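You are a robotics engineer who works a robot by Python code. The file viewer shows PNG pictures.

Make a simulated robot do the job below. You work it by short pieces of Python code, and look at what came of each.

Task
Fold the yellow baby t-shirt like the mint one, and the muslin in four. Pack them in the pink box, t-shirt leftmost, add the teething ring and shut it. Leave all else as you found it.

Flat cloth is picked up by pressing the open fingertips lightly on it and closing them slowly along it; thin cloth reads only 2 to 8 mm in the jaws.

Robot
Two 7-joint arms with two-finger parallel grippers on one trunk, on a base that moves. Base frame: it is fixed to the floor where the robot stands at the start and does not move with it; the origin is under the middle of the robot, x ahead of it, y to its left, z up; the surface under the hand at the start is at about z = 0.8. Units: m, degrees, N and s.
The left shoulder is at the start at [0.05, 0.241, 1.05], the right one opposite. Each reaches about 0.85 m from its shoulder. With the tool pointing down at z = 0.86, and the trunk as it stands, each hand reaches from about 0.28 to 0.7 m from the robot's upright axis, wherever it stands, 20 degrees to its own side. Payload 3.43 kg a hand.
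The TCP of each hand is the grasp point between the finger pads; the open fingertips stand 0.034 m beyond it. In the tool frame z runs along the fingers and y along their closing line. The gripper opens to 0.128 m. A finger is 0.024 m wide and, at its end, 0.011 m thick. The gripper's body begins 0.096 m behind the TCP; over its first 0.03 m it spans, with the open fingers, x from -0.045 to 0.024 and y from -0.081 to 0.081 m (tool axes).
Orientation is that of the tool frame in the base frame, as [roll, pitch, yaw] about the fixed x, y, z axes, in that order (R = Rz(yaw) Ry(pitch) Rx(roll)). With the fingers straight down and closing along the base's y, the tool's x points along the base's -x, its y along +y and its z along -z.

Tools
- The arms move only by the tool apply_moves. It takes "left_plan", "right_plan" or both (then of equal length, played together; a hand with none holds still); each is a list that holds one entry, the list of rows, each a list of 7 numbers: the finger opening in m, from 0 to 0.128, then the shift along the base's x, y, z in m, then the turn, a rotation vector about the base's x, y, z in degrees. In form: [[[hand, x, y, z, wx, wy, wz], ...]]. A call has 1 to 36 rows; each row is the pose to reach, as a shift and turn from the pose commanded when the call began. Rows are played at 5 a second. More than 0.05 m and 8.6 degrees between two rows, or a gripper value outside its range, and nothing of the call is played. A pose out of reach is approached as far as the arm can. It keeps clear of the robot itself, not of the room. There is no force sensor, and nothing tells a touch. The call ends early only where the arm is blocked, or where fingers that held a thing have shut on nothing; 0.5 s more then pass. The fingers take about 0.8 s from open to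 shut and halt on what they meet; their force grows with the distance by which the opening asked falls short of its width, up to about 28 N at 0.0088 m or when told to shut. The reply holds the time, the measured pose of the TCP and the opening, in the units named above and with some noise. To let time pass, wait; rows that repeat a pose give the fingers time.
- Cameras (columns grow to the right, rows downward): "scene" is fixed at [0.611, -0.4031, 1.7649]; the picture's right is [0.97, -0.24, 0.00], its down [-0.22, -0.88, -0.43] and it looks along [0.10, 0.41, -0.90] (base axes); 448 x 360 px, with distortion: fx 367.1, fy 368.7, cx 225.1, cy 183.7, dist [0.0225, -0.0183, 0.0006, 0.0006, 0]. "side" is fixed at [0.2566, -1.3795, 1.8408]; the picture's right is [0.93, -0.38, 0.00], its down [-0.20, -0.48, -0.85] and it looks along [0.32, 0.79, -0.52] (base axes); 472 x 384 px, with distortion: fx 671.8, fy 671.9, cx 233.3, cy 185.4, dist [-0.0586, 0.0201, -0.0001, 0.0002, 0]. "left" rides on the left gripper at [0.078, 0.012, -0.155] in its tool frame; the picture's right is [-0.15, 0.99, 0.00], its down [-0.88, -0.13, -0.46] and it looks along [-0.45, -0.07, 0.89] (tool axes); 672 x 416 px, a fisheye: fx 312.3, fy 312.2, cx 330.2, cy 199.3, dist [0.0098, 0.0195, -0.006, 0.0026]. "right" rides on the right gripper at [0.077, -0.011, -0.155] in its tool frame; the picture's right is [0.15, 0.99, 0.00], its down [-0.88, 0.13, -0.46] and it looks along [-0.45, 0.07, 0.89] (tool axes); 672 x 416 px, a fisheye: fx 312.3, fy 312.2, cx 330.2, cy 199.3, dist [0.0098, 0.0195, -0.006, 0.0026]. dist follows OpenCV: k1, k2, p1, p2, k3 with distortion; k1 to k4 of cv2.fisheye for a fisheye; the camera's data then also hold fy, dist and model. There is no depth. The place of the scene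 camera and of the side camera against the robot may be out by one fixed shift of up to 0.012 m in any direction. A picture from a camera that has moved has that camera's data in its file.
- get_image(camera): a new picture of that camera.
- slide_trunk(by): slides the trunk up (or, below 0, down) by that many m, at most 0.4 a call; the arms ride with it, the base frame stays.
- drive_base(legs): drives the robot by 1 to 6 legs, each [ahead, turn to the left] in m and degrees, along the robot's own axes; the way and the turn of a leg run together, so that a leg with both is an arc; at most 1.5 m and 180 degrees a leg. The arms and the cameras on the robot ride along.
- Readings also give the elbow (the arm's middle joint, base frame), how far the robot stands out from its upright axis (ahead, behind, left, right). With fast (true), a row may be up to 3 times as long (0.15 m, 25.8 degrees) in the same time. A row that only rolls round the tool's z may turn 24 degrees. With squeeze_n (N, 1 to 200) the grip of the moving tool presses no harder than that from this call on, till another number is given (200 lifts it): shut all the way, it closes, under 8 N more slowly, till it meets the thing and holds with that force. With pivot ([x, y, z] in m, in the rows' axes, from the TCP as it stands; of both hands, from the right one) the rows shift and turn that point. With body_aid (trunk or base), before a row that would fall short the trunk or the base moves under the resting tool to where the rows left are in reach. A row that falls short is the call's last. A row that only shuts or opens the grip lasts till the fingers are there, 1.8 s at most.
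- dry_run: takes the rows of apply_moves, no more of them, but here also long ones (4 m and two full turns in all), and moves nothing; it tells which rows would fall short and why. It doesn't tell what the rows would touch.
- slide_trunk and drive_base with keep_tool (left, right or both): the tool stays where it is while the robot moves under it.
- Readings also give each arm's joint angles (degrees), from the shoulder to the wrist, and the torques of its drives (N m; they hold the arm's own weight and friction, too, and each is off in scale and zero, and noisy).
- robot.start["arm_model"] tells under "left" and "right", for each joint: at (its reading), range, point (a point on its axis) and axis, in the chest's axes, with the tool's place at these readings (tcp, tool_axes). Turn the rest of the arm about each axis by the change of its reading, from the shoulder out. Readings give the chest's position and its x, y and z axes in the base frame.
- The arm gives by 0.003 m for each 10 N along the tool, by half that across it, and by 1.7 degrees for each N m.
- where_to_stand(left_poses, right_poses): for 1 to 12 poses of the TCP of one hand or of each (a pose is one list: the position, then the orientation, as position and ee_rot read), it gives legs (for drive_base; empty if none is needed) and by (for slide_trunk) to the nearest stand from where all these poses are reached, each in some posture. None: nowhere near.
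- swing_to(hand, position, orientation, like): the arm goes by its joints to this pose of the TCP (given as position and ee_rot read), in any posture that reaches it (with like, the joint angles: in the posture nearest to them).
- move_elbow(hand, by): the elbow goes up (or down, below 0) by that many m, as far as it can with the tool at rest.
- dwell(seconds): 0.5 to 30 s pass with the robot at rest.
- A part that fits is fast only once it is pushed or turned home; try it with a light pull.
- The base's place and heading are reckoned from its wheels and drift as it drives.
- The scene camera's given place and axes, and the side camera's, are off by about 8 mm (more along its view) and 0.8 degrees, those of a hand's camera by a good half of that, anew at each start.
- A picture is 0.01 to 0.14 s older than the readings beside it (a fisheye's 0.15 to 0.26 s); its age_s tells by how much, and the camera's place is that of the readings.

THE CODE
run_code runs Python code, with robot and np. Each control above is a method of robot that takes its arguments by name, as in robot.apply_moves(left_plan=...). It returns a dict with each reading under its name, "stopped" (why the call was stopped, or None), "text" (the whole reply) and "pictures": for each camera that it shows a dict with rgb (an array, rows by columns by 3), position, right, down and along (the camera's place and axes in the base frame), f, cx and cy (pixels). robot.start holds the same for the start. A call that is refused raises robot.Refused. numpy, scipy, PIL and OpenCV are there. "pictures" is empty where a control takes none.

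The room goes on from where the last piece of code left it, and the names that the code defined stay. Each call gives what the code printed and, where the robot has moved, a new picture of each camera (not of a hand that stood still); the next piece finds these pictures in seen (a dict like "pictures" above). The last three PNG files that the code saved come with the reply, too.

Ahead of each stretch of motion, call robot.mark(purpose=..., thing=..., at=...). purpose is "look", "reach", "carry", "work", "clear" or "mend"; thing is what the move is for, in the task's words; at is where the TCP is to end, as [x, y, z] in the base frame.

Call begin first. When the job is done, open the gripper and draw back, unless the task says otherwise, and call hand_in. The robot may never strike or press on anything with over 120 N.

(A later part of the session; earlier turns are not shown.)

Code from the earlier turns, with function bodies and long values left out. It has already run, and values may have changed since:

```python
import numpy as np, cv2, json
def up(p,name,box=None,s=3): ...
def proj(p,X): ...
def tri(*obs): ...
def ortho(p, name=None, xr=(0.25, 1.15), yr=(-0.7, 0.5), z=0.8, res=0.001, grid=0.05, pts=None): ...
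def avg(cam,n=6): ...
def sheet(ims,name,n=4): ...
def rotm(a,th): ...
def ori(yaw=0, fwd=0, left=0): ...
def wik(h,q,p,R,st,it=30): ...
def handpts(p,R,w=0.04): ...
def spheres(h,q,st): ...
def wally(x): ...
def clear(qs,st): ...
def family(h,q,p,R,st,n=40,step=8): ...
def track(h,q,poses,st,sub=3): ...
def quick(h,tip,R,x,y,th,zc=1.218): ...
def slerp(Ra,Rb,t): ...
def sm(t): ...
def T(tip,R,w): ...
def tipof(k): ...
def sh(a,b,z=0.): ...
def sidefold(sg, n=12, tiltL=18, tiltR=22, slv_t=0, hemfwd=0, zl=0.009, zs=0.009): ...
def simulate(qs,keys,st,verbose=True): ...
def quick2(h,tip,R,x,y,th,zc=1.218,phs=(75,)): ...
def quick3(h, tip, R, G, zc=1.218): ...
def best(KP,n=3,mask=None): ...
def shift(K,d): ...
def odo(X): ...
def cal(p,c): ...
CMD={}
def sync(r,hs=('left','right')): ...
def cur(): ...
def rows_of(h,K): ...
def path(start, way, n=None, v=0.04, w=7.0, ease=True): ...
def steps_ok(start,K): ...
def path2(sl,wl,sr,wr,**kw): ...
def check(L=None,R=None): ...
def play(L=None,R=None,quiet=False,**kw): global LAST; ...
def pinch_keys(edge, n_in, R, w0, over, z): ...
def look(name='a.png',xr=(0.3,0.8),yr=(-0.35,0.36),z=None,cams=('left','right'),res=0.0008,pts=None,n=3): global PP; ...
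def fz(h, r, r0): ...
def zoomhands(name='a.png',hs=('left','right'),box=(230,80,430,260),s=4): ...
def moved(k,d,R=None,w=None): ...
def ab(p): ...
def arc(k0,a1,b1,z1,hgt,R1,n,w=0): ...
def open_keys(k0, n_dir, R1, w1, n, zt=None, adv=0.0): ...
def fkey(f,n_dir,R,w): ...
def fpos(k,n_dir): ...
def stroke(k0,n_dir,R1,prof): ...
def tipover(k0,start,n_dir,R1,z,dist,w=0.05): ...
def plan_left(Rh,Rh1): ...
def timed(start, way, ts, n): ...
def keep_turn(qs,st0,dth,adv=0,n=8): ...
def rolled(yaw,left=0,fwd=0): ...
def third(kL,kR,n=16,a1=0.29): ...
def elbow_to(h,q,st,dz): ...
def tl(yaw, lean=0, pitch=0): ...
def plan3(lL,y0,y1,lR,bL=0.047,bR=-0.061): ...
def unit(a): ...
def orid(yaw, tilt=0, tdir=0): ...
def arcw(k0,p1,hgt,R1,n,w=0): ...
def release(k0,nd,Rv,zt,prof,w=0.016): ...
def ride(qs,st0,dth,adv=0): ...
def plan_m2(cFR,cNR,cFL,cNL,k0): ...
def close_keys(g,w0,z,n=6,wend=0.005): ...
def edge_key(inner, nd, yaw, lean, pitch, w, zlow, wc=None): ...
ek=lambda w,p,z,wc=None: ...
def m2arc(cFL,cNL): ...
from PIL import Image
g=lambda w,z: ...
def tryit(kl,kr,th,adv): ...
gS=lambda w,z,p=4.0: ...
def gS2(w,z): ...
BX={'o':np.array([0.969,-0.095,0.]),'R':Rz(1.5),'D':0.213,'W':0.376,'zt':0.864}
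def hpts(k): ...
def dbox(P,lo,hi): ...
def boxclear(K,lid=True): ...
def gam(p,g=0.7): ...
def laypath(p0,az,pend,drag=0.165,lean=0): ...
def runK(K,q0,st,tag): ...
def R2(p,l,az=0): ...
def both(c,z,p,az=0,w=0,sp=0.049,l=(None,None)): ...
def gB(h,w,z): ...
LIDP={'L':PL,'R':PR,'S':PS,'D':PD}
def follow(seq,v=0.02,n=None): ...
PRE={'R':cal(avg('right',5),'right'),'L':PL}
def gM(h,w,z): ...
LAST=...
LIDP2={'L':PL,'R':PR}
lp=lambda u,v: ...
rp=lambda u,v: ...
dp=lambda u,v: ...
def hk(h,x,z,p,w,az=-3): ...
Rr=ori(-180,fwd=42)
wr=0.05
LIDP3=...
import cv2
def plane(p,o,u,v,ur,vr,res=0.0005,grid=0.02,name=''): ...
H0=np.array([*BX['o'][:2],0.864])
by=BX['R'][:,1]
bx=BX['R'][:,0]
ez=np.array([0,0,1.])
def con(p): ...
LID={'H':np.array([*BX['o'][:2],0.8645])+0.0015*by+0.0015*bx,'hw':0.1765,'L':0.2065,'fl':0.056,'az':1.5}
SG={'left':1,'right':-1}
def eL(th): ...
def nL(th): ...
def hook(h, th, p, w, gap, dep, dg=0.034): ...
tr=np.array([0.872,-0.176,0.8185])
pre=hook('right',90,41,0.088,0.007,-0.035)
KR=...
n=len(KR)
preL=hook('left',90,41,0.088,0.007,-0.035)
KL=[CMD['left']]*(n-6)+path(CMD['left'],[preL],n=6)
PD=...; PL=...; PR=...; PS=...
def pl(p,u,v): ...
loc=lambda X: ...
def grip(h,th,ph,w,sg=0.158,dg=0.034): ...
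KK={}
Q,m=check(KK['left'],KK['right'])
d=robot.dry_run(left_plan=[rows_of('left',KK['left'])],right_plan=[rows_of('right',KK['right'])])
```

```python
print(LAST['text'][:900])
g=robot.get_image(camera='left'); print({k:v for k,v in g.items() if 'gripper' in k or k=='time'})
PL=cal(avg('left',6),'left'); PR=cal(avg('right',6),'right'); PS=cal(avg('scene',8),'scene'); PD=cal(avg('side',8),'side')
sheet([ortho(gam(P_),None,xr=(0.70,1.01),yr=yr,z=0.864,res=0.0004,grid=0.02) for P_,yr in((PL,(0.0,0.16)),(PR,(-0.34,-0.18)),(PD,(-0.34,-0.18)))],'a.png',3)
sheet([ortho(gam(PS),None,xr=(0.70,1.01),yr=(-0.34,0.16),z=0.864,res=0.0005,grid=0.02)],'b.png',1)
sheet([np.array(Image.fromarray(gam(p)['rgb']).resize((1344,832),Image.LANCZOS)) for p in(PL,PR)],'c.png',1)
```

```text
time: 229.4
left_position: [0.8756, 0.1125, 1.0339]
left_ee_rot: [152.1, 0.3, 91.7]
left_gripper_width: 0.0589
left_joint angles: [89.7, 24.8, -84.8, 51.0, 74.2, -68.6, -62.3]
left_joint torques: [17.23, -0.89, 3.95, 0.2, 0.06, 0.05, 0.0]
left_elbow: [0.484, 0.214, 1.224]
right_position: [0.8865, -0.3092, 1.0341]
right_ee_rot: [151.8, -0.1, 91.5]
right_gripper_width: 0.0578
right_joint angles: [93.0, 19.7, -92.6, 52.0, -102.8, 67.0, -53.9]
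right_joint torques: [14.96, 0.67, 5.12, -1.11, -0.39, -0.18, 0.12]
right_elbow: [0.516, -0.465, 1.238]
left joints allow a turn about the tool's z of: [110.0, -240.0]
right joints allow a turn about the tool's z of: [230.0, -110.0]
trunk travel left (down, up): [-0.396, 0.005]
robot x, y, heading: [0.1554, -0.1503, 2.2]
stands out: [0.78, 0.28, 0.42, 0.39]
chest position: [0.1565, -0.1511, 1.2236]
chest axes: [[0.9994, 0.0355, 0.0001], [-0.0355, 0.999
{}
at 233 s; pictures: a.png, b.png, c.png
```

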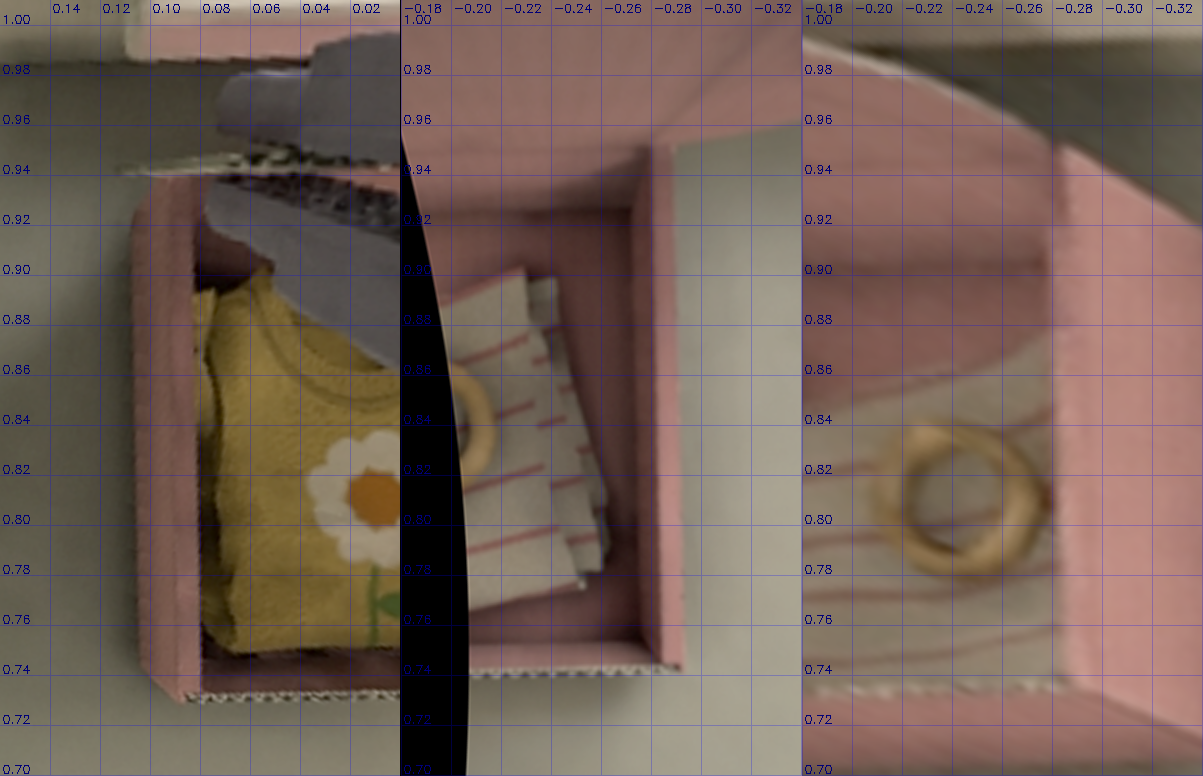

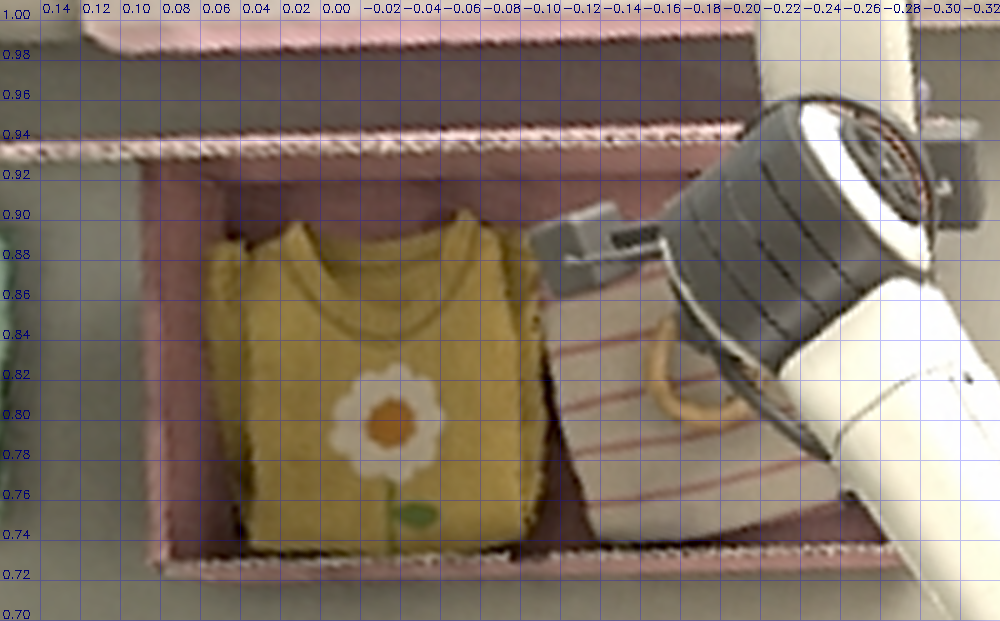

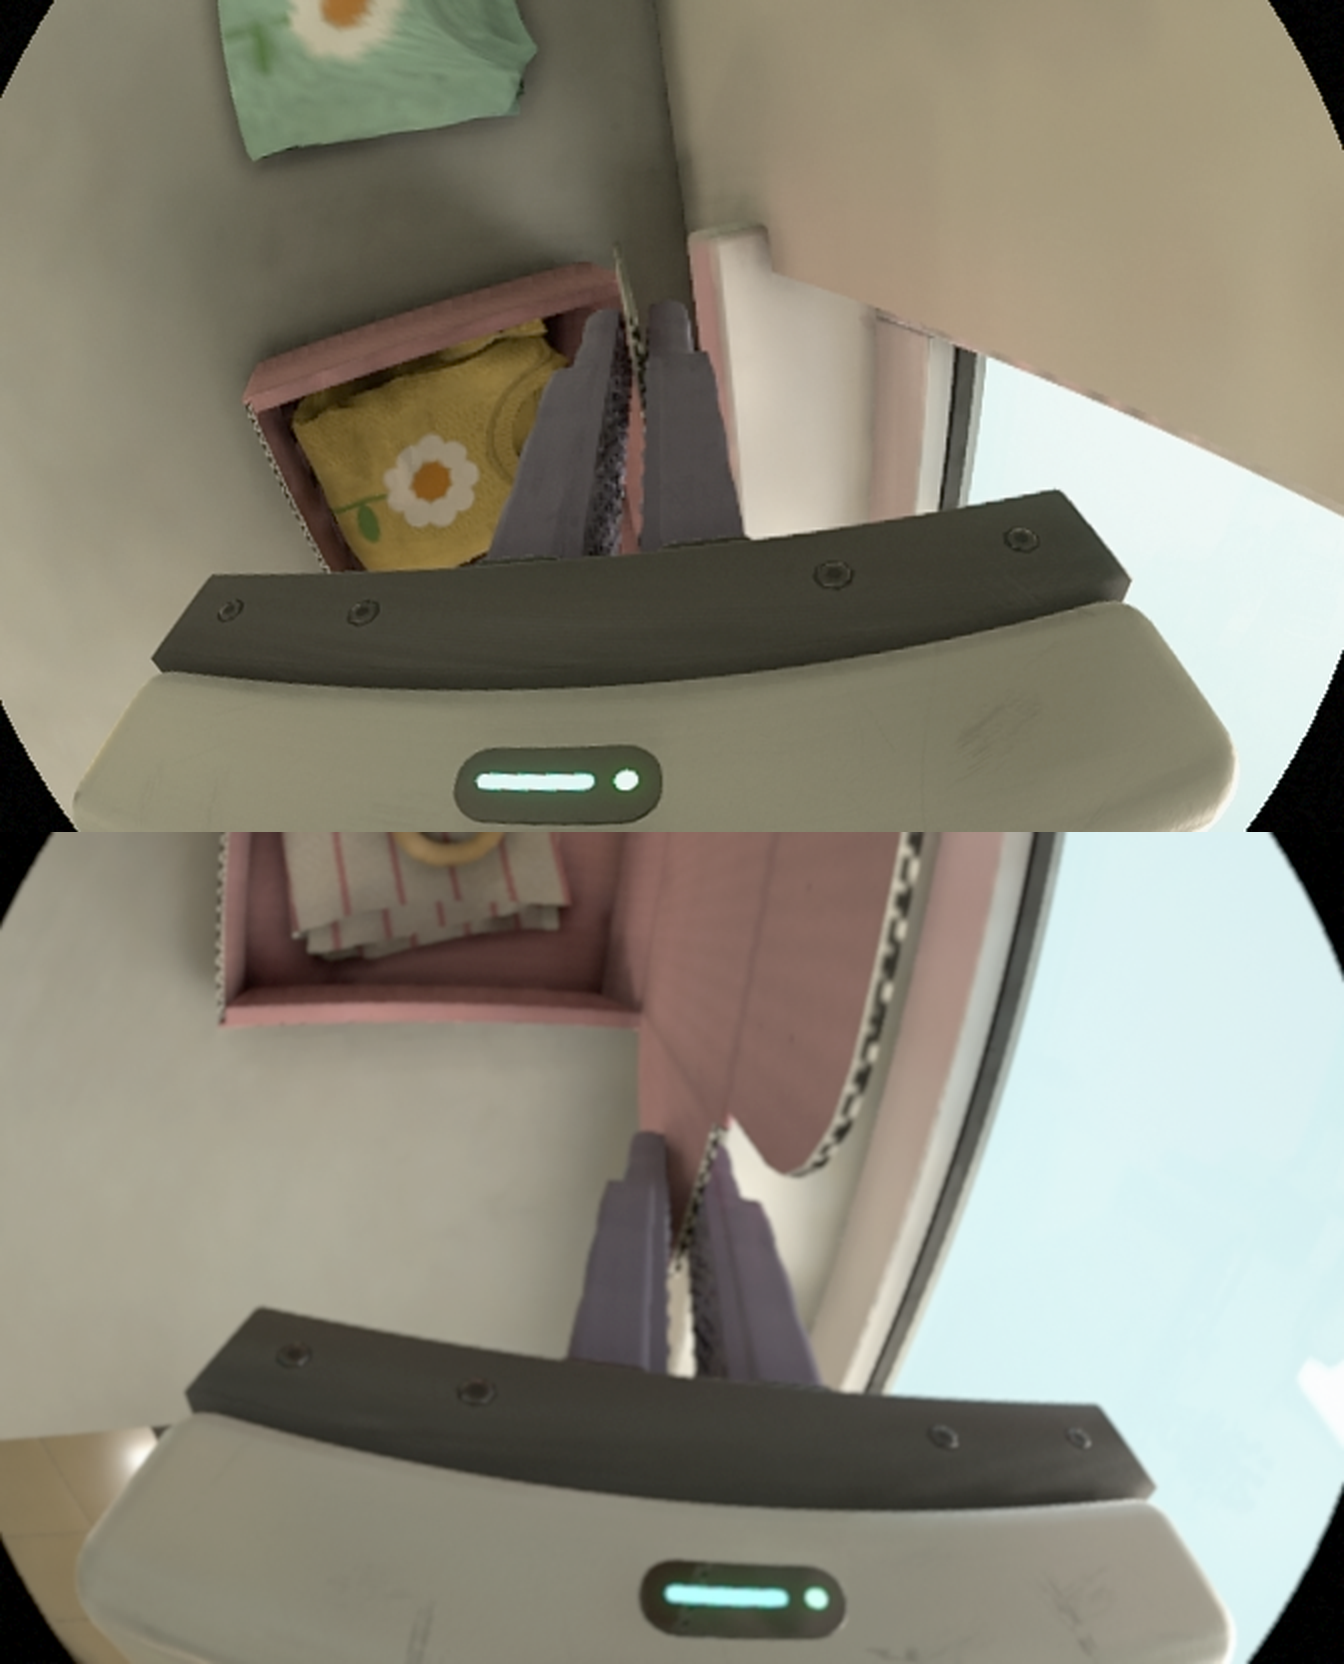

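```python
BX['o']=BX['o']-0.0238*bx; LID['H']=LID['H']-0.0238*bx; H0=H0-0.0238*bx
KK={h:path(CMD[h],[grip(h,63,0,0.008,sg=0.147)],n=4) for h in('left','right')}
Q,m=check(KK['left'],KK['right'])
robot.mark(purpose='work',thing='pink box',at=[float(v) for v in KK['right'][-1][0]])
r=play(KK['left'],KK['right'])
PL=cal(avg('left',6),'left'); PR=cal(avg('right',6),'right'); PS=cal(avg('scene',8),'scene'); PD=cal(avg('side',8),'side')
sheet([ortho(gam(P_),None,xr=(0.70,1.01),yr=yr,z=0.864,res=0.0004,grid=0.02) for P_,yr in((PL,(0.0,0.16)),(PR,(-0.34,-0.18)),(PS,(0.0,0.16)))],'a.png',3)
zoomhands('b.png',box=(250,70,430,270),s=5)
```

```text
{'wall_l': (0.076, 3), 'tab_l': (0.277, 3), 'body_l': (0.211, 0), 'lim_l': (0.045, 3), 'wall_r': (0.582, 0), 'tab_r': (0.277, 3), 'body_r': (0.2, 0), 'lim_r': (0.043, 0), 'arms': (0.271, 3)}
   rows {'left': 4, 'right': 4} {'left': [89.0, 28.0, -85.0, 57.0, 74.0, -70.0, -59.0], 'right': [93.0, 22.0, -93.0, 58.0, -103.0, 68.0, -51.0]}
   left err mm [0.4 0.2 0.5] tip [0.8754 0.1119 0.9961] w 0.0079 tq [16.24, -0.75, 4.35, -0.08, 0.07, 0.16, -0.02]
   right err mm [-0.2  0.8 -0.4] tip [ 0.8858 -0.3095  0.9951] w 0.007 tq [15.03, -0.51, 5.59, -1.48, -0.23, -0.22, 0.01]
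at 235 s; pictures: scene, right, left, side, a.png, b.png
```

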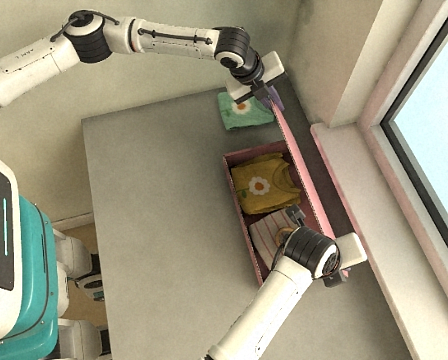

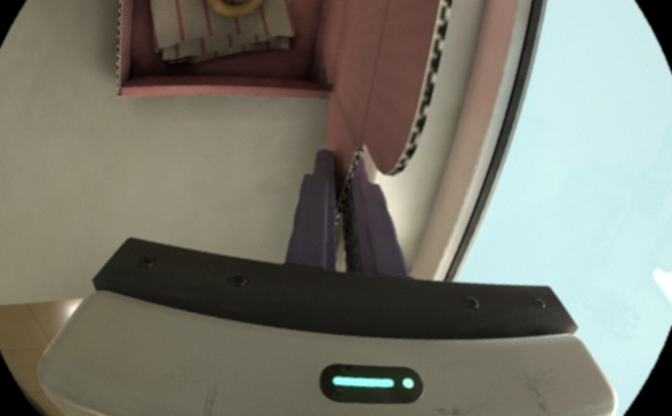

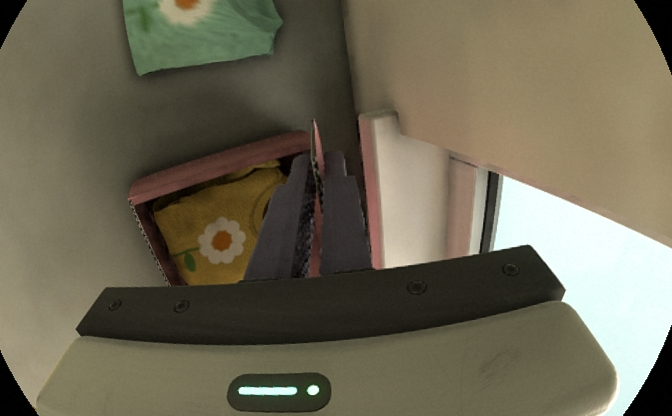

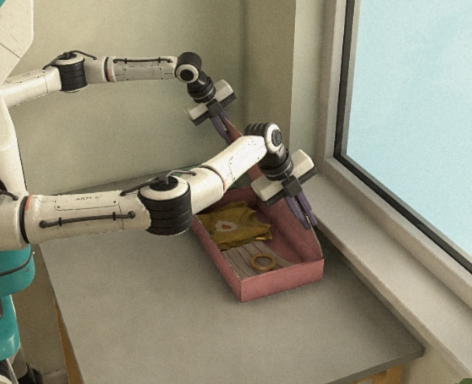

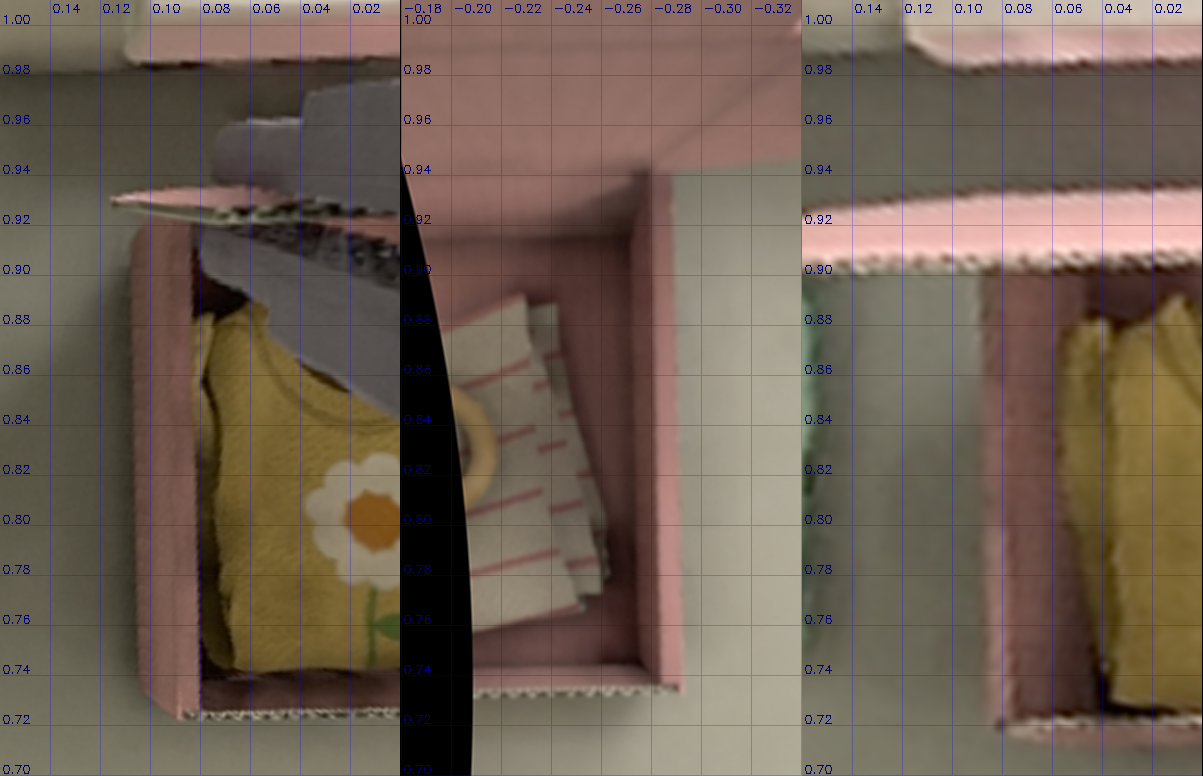

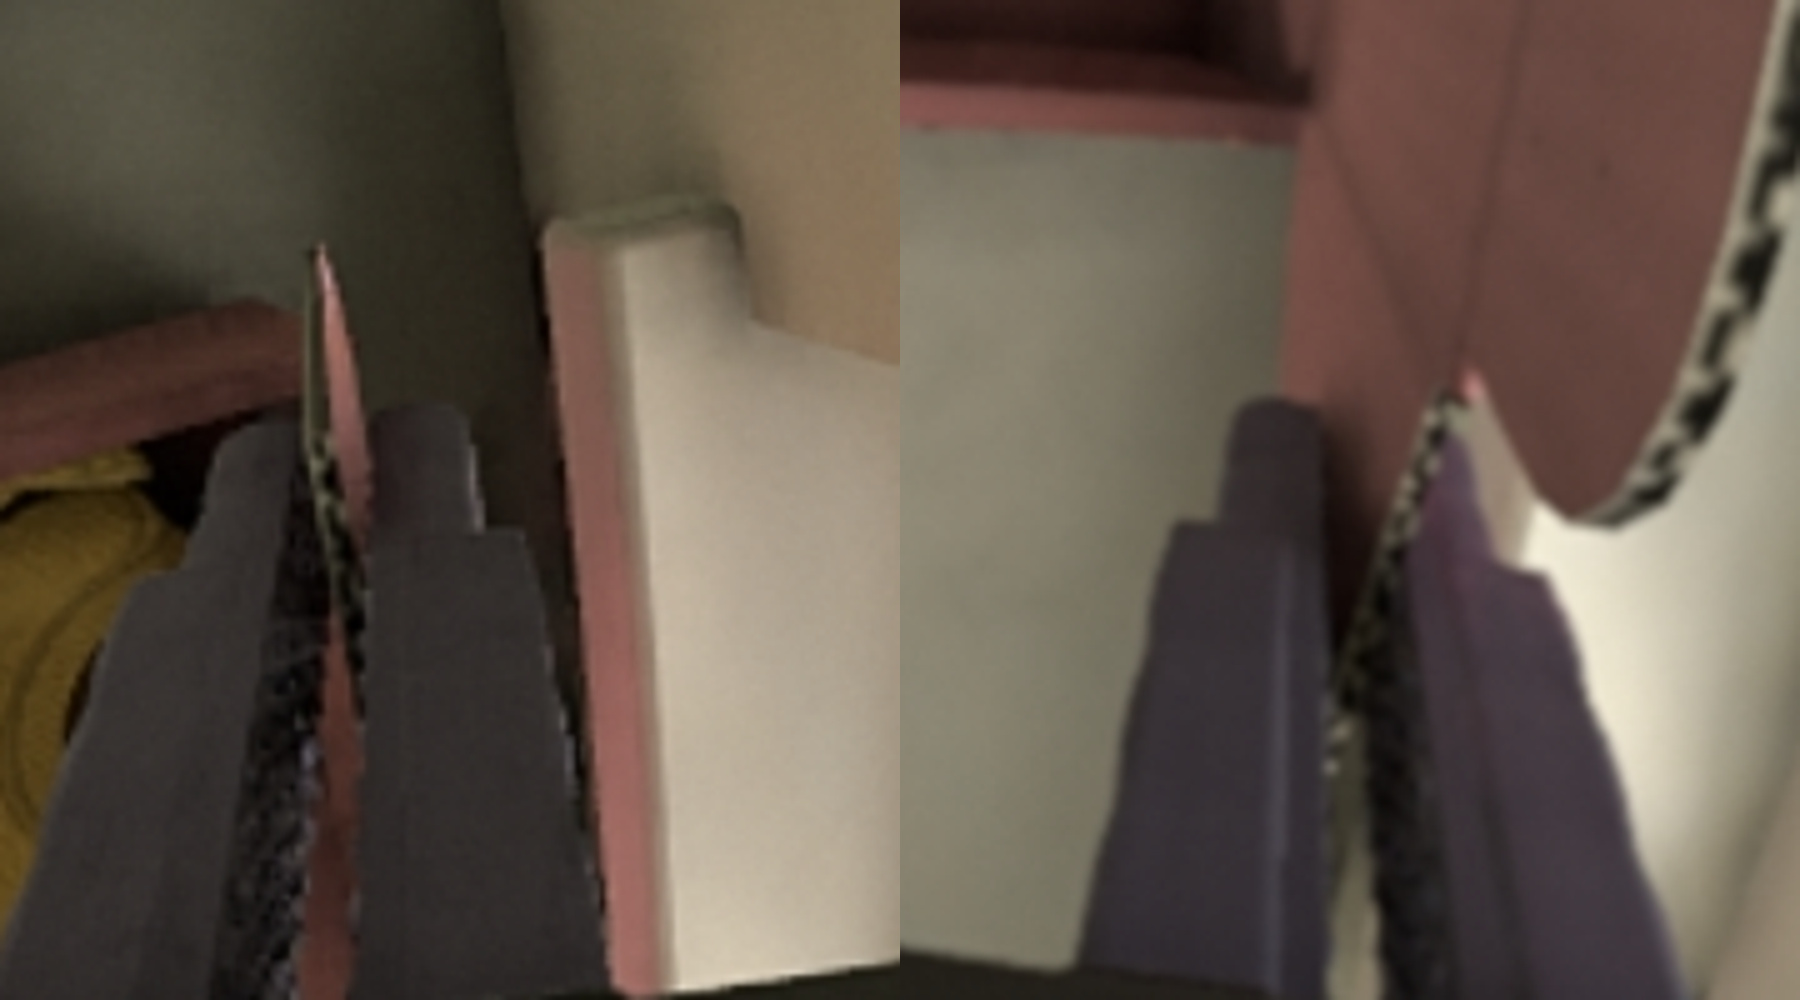

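```python
BX['o']=BX['o']-0.0075*bx; LID['H']=LID['H']-0.0075*bx; H0=H0-0.0075*bx
SGp=0.146; TH=64.5
KK={}
for h in('left','right'):
    K=[grip(h,TH,0,0.006,sg=SGp),grip(h,TH,0,0.0,sg=SGp),grip(h,TH,0,0.0,sg=SGp)]
    K+=[grip(h,TH,ph,0.0,sg=SGp) for ph in(4,11,19,27,35,43,51,59,67,75,83,90,96,100)]
    KK[h]=K
Q,m=check(KK['left'],KK['right']); print(Q['left'][:,3].round(0),Q['right'][:,3].round(0)); print(boxclear(KK['left'],lid=False),boxclear(KK['right'],lid=False))
d=robot.dry_run(left_plan=[rows_of('left',KK['left'])],right_plan=[rows_of('right',KK['right'])]); print(d['text'][:300])
if 'every row' in d['text'] and m['wall_l'][0]>0.018:
    robot.mark(purpose='work',thing='pink box',at=[float(v) for v in KK['right'][-1][0]])
    r=play(KK['left'][:3],KK['right'][:3],squeeze_n=14); r0=r
    if max(r['left_gripper_width'],r['right_gripper_width'])<0.005:
        r=play(KK['left'][3:],KK['right'][3:]); print(fz('left',r,r0),fz('right',r,r0))
    up(gam(avg('side',6)),'b.png',box=(170,70,370,310),s=4.5)
    up(gam(avg('scene',6)),'a.png',box=(200,60,400,300),s=4.5)
```

```text
{'wall_l': (0.062, 9), 'tab_l': (0.273, 7), 'body_l': (0.214, 0), 'lim_l': (0.039, 16), 'wall_r': (0.558, 16), 'tab_r': (0.273, 7), 'body_r': (0.203, 0), 'lim_r': (0.041, 16), 'arms': (0.164, 16)}
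   rows {'left': 17, 'right': 17} {'left': [83.0, 28.0, -78.0, 68.0, 65.0, -76.0, 49.0], 'right': [89.0, 22.0, -87.0, 66.0, -110.0, 74.0, 57.0]}
[56. 56. 56. 57. 59. 60. 62. 63. 65. 66. 67. 67. 68. 68. 68. 68. 68.] [56. 56. 56. 57. 59. 61. 62. 63. 65. 66. 66. 67. 67. 67. 67. 67. 66.]
{'front': (0.1552, 12), 'left': (0.1118, 12), 'right': (0.3509, 16), 'back': (0.144, 5), 'floor': (0.1738, 12)} {'front': (0.1552, 12), 'left': (0.3494, 16), 'right': (0.1118, 12), 'back': (0.1439, 5), 'floor': (0.1738, 12)}
every row is in reach
   left err mm [-0.1  0.6 -0.6] tip [0.8711 0.1122 0.9956] w 0.0025 tq [18.52, -0.61, 4.72, 0.31, -0.15, 0.8, -0.01]
   right err mm [-0.6  0.2  0.1] tip [ 0.8816 -0.31    0.9964] w 0.0025 tq [14.67, -1.24, 5.54, -0.91, -0.08, -0.32, 0.04]
   left err mm [-0.1  0.9 -0.2] tip [0.8418 0.0719 0.9816] w 0.0025 tq [16.23, -1.8, 5.21, 1.22, 0.41, 0.75, 0.11]
   right err mm [ 0.3  0.6 -0.8] tip [ 0.8513 -0.2706  0.9811] w 0.0025 tq [15.2, -0.42, 6.99, -0.13, -0.28, -0.61, 0.18]
[1.  2.2 2.2] [ 1.3  0.4 -2.2]
at 239 s; pictures: scene, right, left, side, b.png, a.png
```

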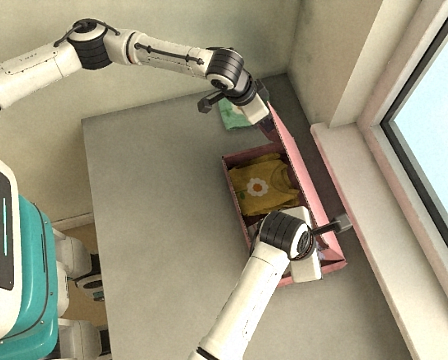

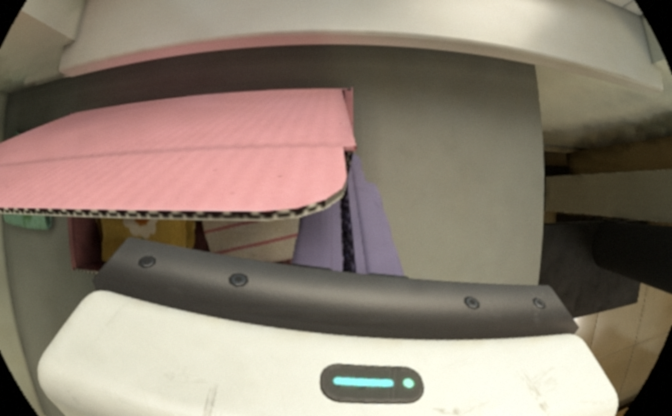

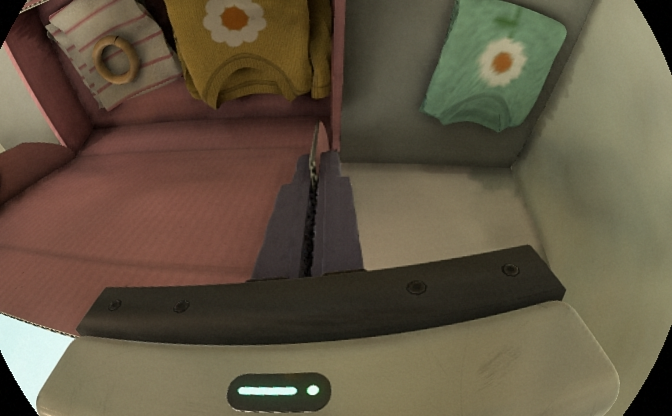

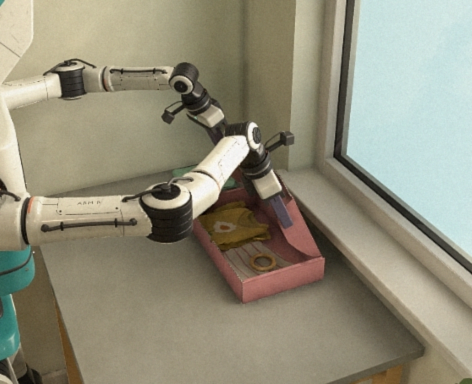

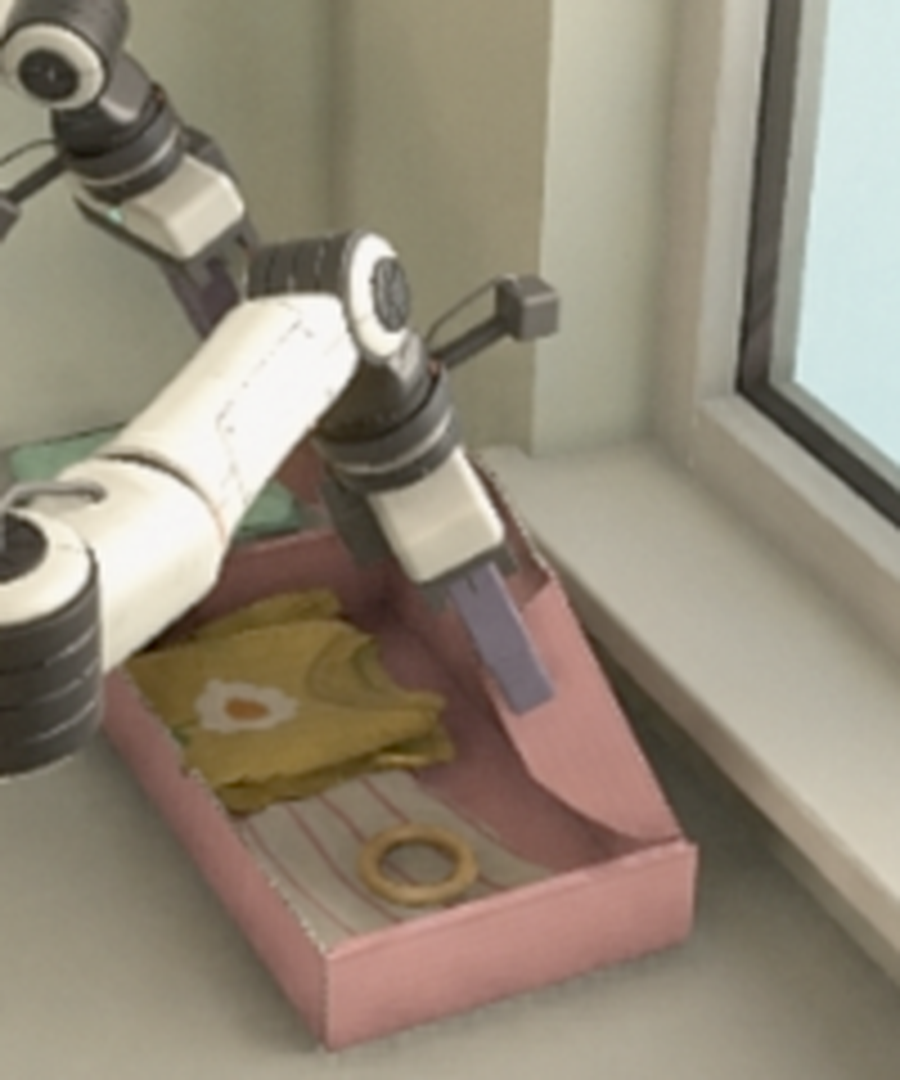

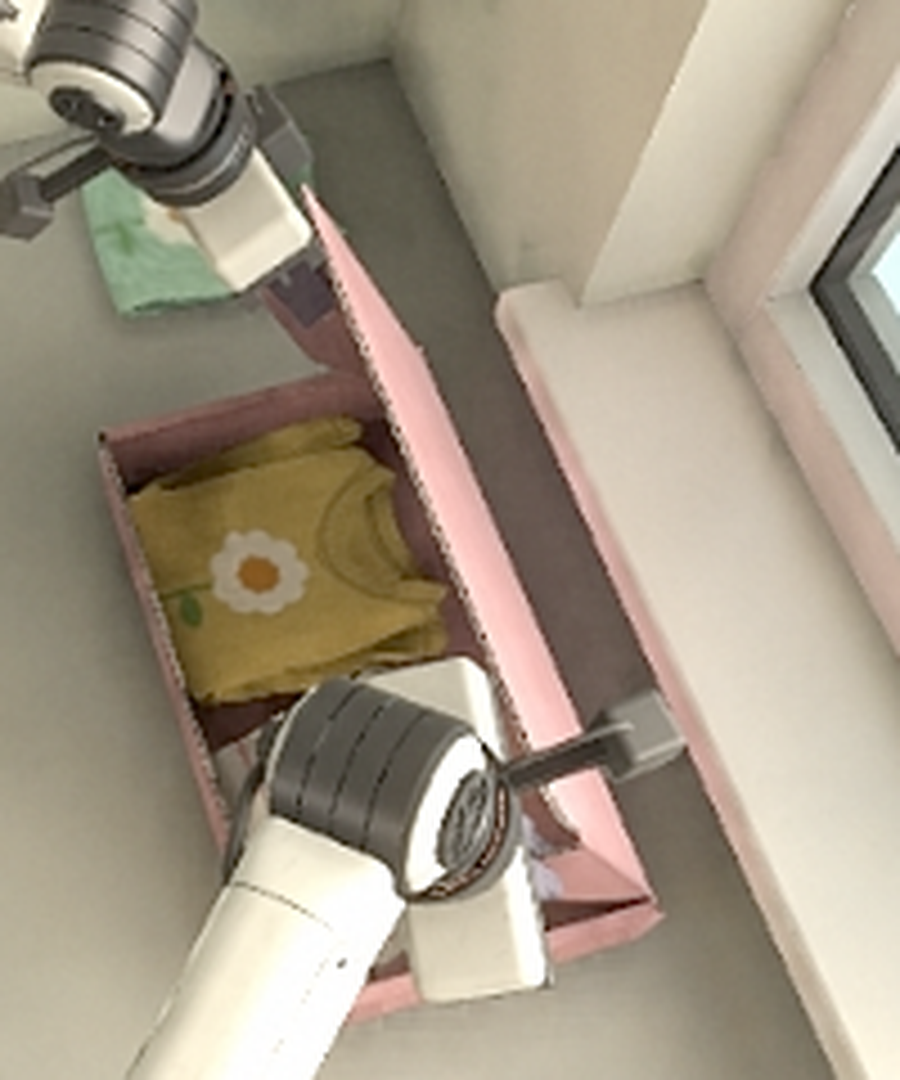

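```python
KL=[grip('left',TH,ph,0.0,sg=SGp) for ph in(107,114,117,117,111,105,100,100)]
KR=[grip('right',TH,ph,w,sg=SGp) for ph,w in((107,0),(114,0),(117,0),(117,0),(111,0),(105,0.02),(98,0.036),(94,0.036))]
Q,m=check(KL,KR)
d=robot.dry_run(left_plan=[rows_of('left',KL)],right_plan=[rows_of('right',KR)]); print(d['text'][:300])
if 'every row' in d['text']:
    robot.mark(purpose='work',thing='pink box',at=[float(v) for v in KR[-1][0]])
    r=play(KL,KR)
    PL=cal(avg('left',6),'left'); PR=cal(avg('right',6),'right'); PS=cal(avg('scene',8),'scene'); PD=cal(avg('side',8),'side')
    def flap_pts(h,th,ph):
        e,n_=eL(th),nL(th); f=SG[h]*by*np.cos(np.radians(ph))-n_*np.sin(np.radians(ph))
        return np.array([LID['H']+s*e+SG[h]*LID['hw']*by+d_*f for s,d_ in[(0.003,0),(0.008,0.012),(0.02,0.024),(0.04,0.035),(0.06,0.043),(0.09,0.052),(0.183,0.052),(0.201,0)]])
    def over(p,curves,box,s,cols=((255,0,0),(0,160,0),(0,0,255),(200,200,0))):
        im=np.array(Image.fromarray(gam(p)['rgb']).crop(box).resize(((box[2]-box[0])*s,(box[3]-box[1])*s),Image.LANCZOS))
        for c,col in zip(curves,cols*5):
            X=np.concatenate([np.linspace(a,b,8) for a,b in zip(c[:-1],c[1:])]); uv=(proj(p,X)+0.5-box[:2])*s
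            cv2.polylines(im,[uv.astype(np.int32)],False,col,1,cv2.LINE_AA)
        return im
    sheet([over(PL,[flap_pts('right',TH,a) for a in(70,85,100,115)],(0,100,140,260),6),over(PS,[flap_pts('right',TH,a) for a in(70,85,100,115)],(290,210,370,290),12)],'a.png',2)
    sheet([over(PR,[flap_pts('right',TH,a) for a in(70,85,100,115)],(260,70,440,270),5)],'b.png',1)
```

```text
{'wall_l': (0.073, 6), 'tab_l': (0.278, 2), 'body_l': (0.211, 2), 'lim_l': (0.038, 2), 'wall_r': (0.549, 2), 'tab_r': (0.278, 2), 'body_r': (0.2, 2), 'lim_r': (0.041, 2), 'arms': (0.155, 2)}
   rows {'left': 8, 'right': 8} {'left': [84.0, 28.0, -78.0, 68.0, 66.0, -76.0, 49.0], 'right': [89.0, 23.0, -89.0, 67.0, -109.0, 73.0, 51.0]}
every row is in reach
   left err mm [ 0.1  0.  -0.1] tip [0.842  0.071  0.9817] w 0.0025 tq [17.83, 0.03, 5.05, 0.57, -0.29, 0.45, 0.17]
   right err mm [-0.6  0.7 -0.5] tip [ 0.8502 -0.2741  0.9812] w 0.0356 tq [15.14, 0.17, 6.54, -1.0, -0.32, -0.4, 0.06]
at 241 s; pictures: scene, right, side, a.png, b.png
```

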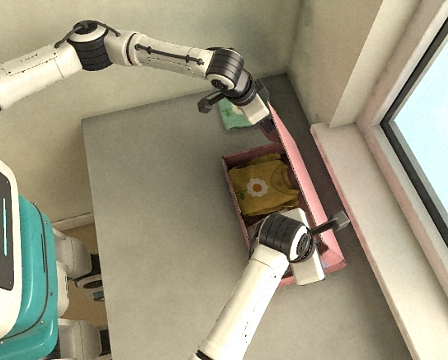

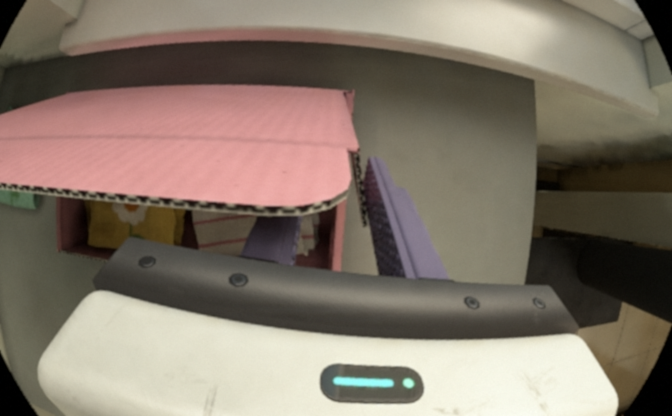

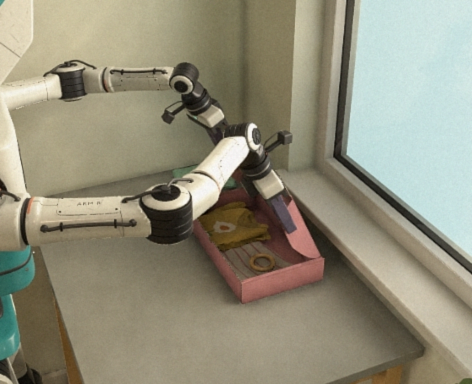

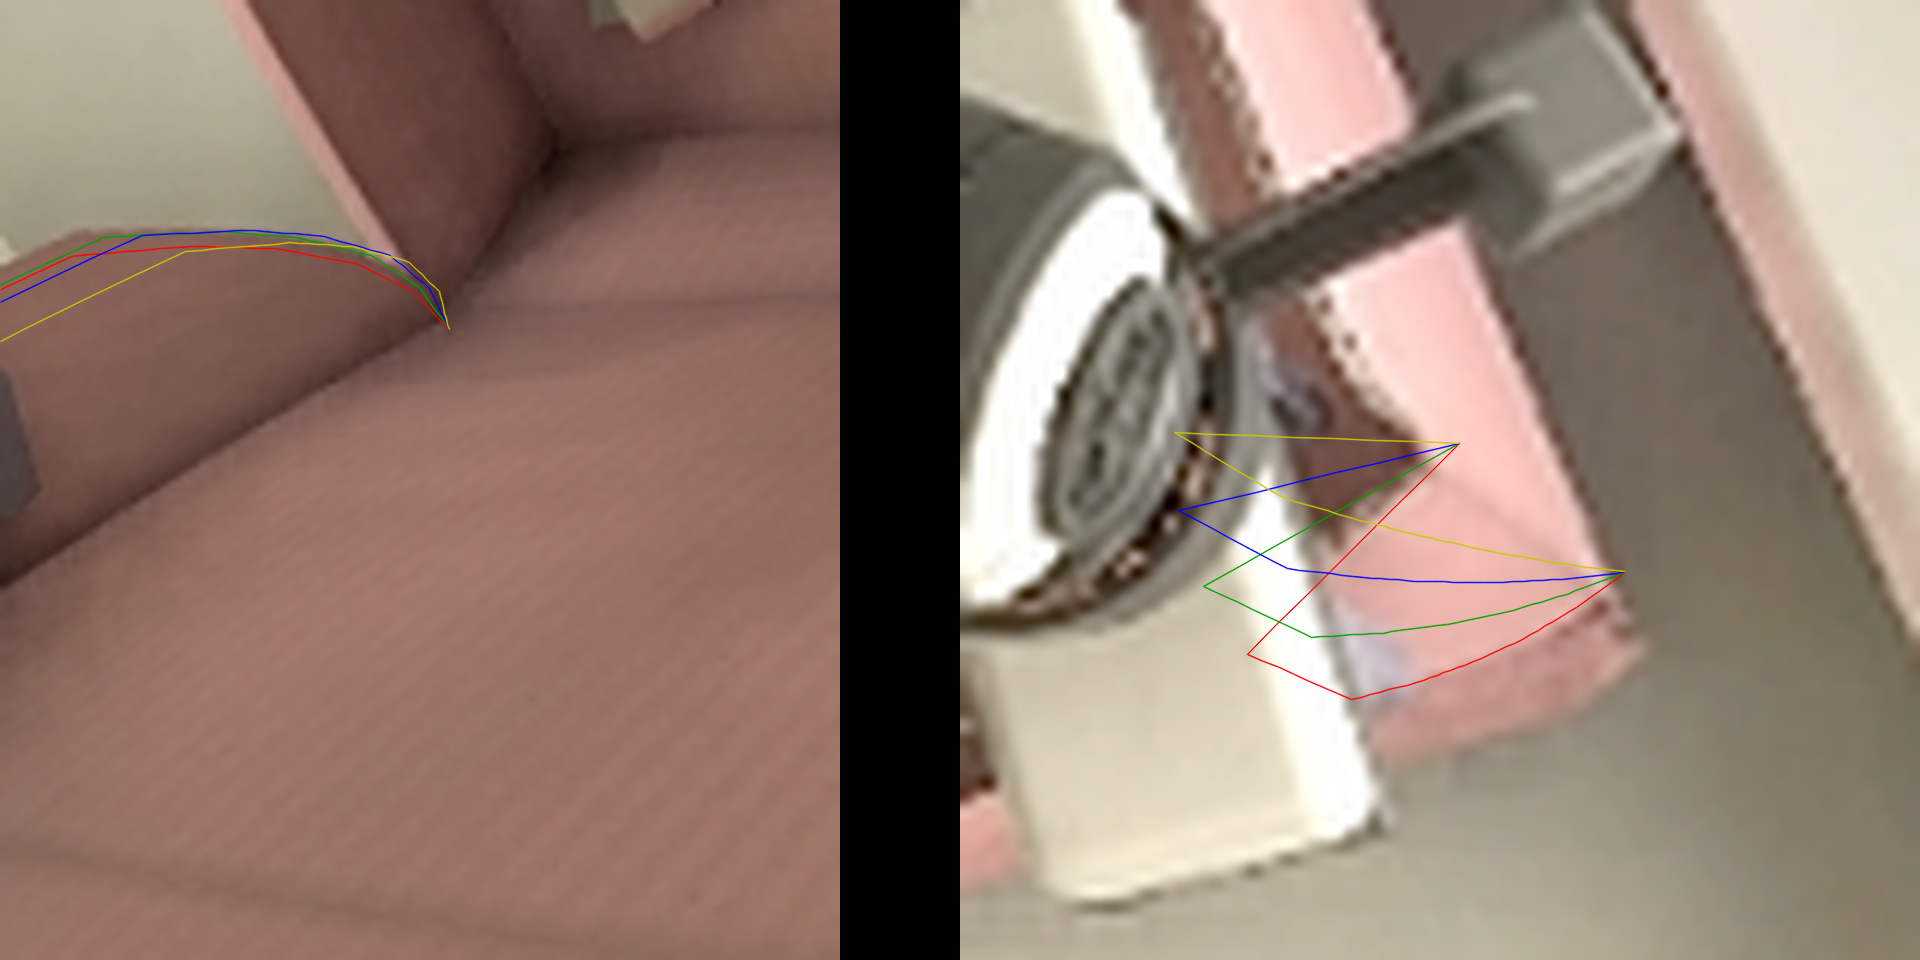

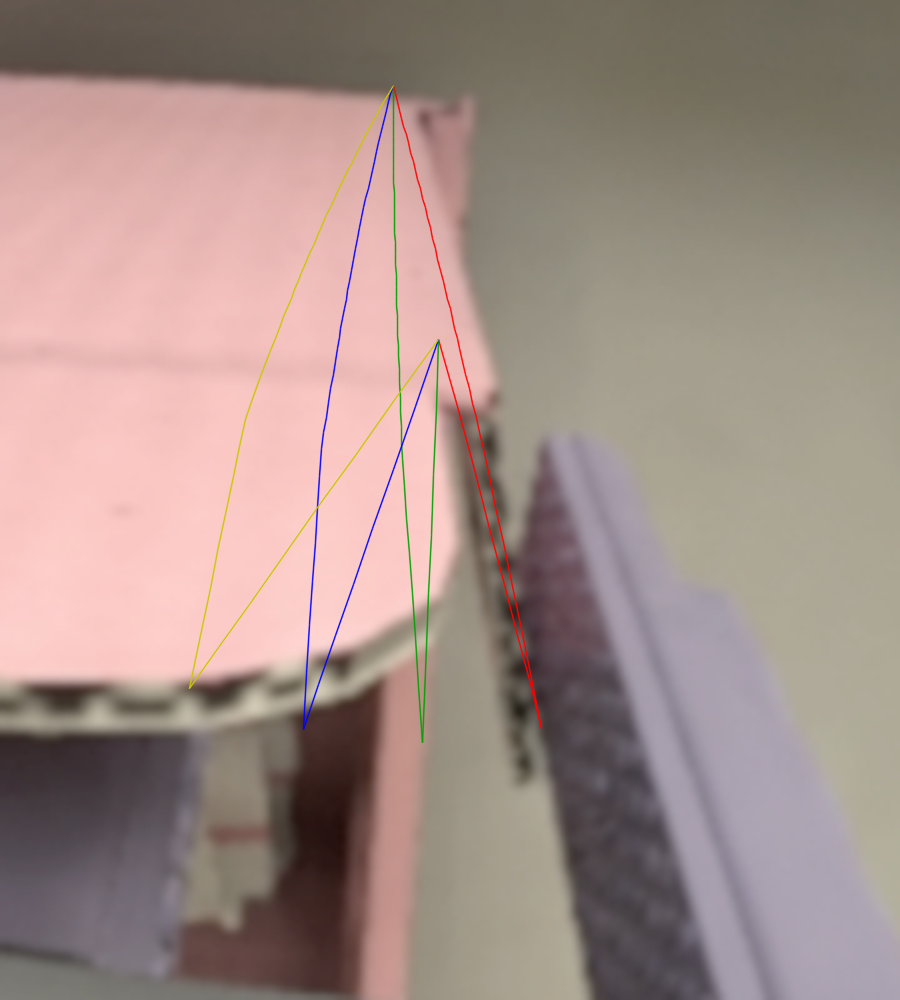

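```python
sheet([plane(gam(P_),np.array([x,0,0]),[0,1.,0],ez,(0.16,-0.62),(0.95,0.78),0.0008,grid=0.02) for P_,x in((PD,0.99),(PS,0.99),(PR,0.99),(PRE['R'],0.99),(LIDP3['R'],0.99))],'a.png',1)
up(gam(PD),'b.png',box=(260,150,440,330),s=6)
```

```text
at 241 s; pictures: a.png, b.png
```

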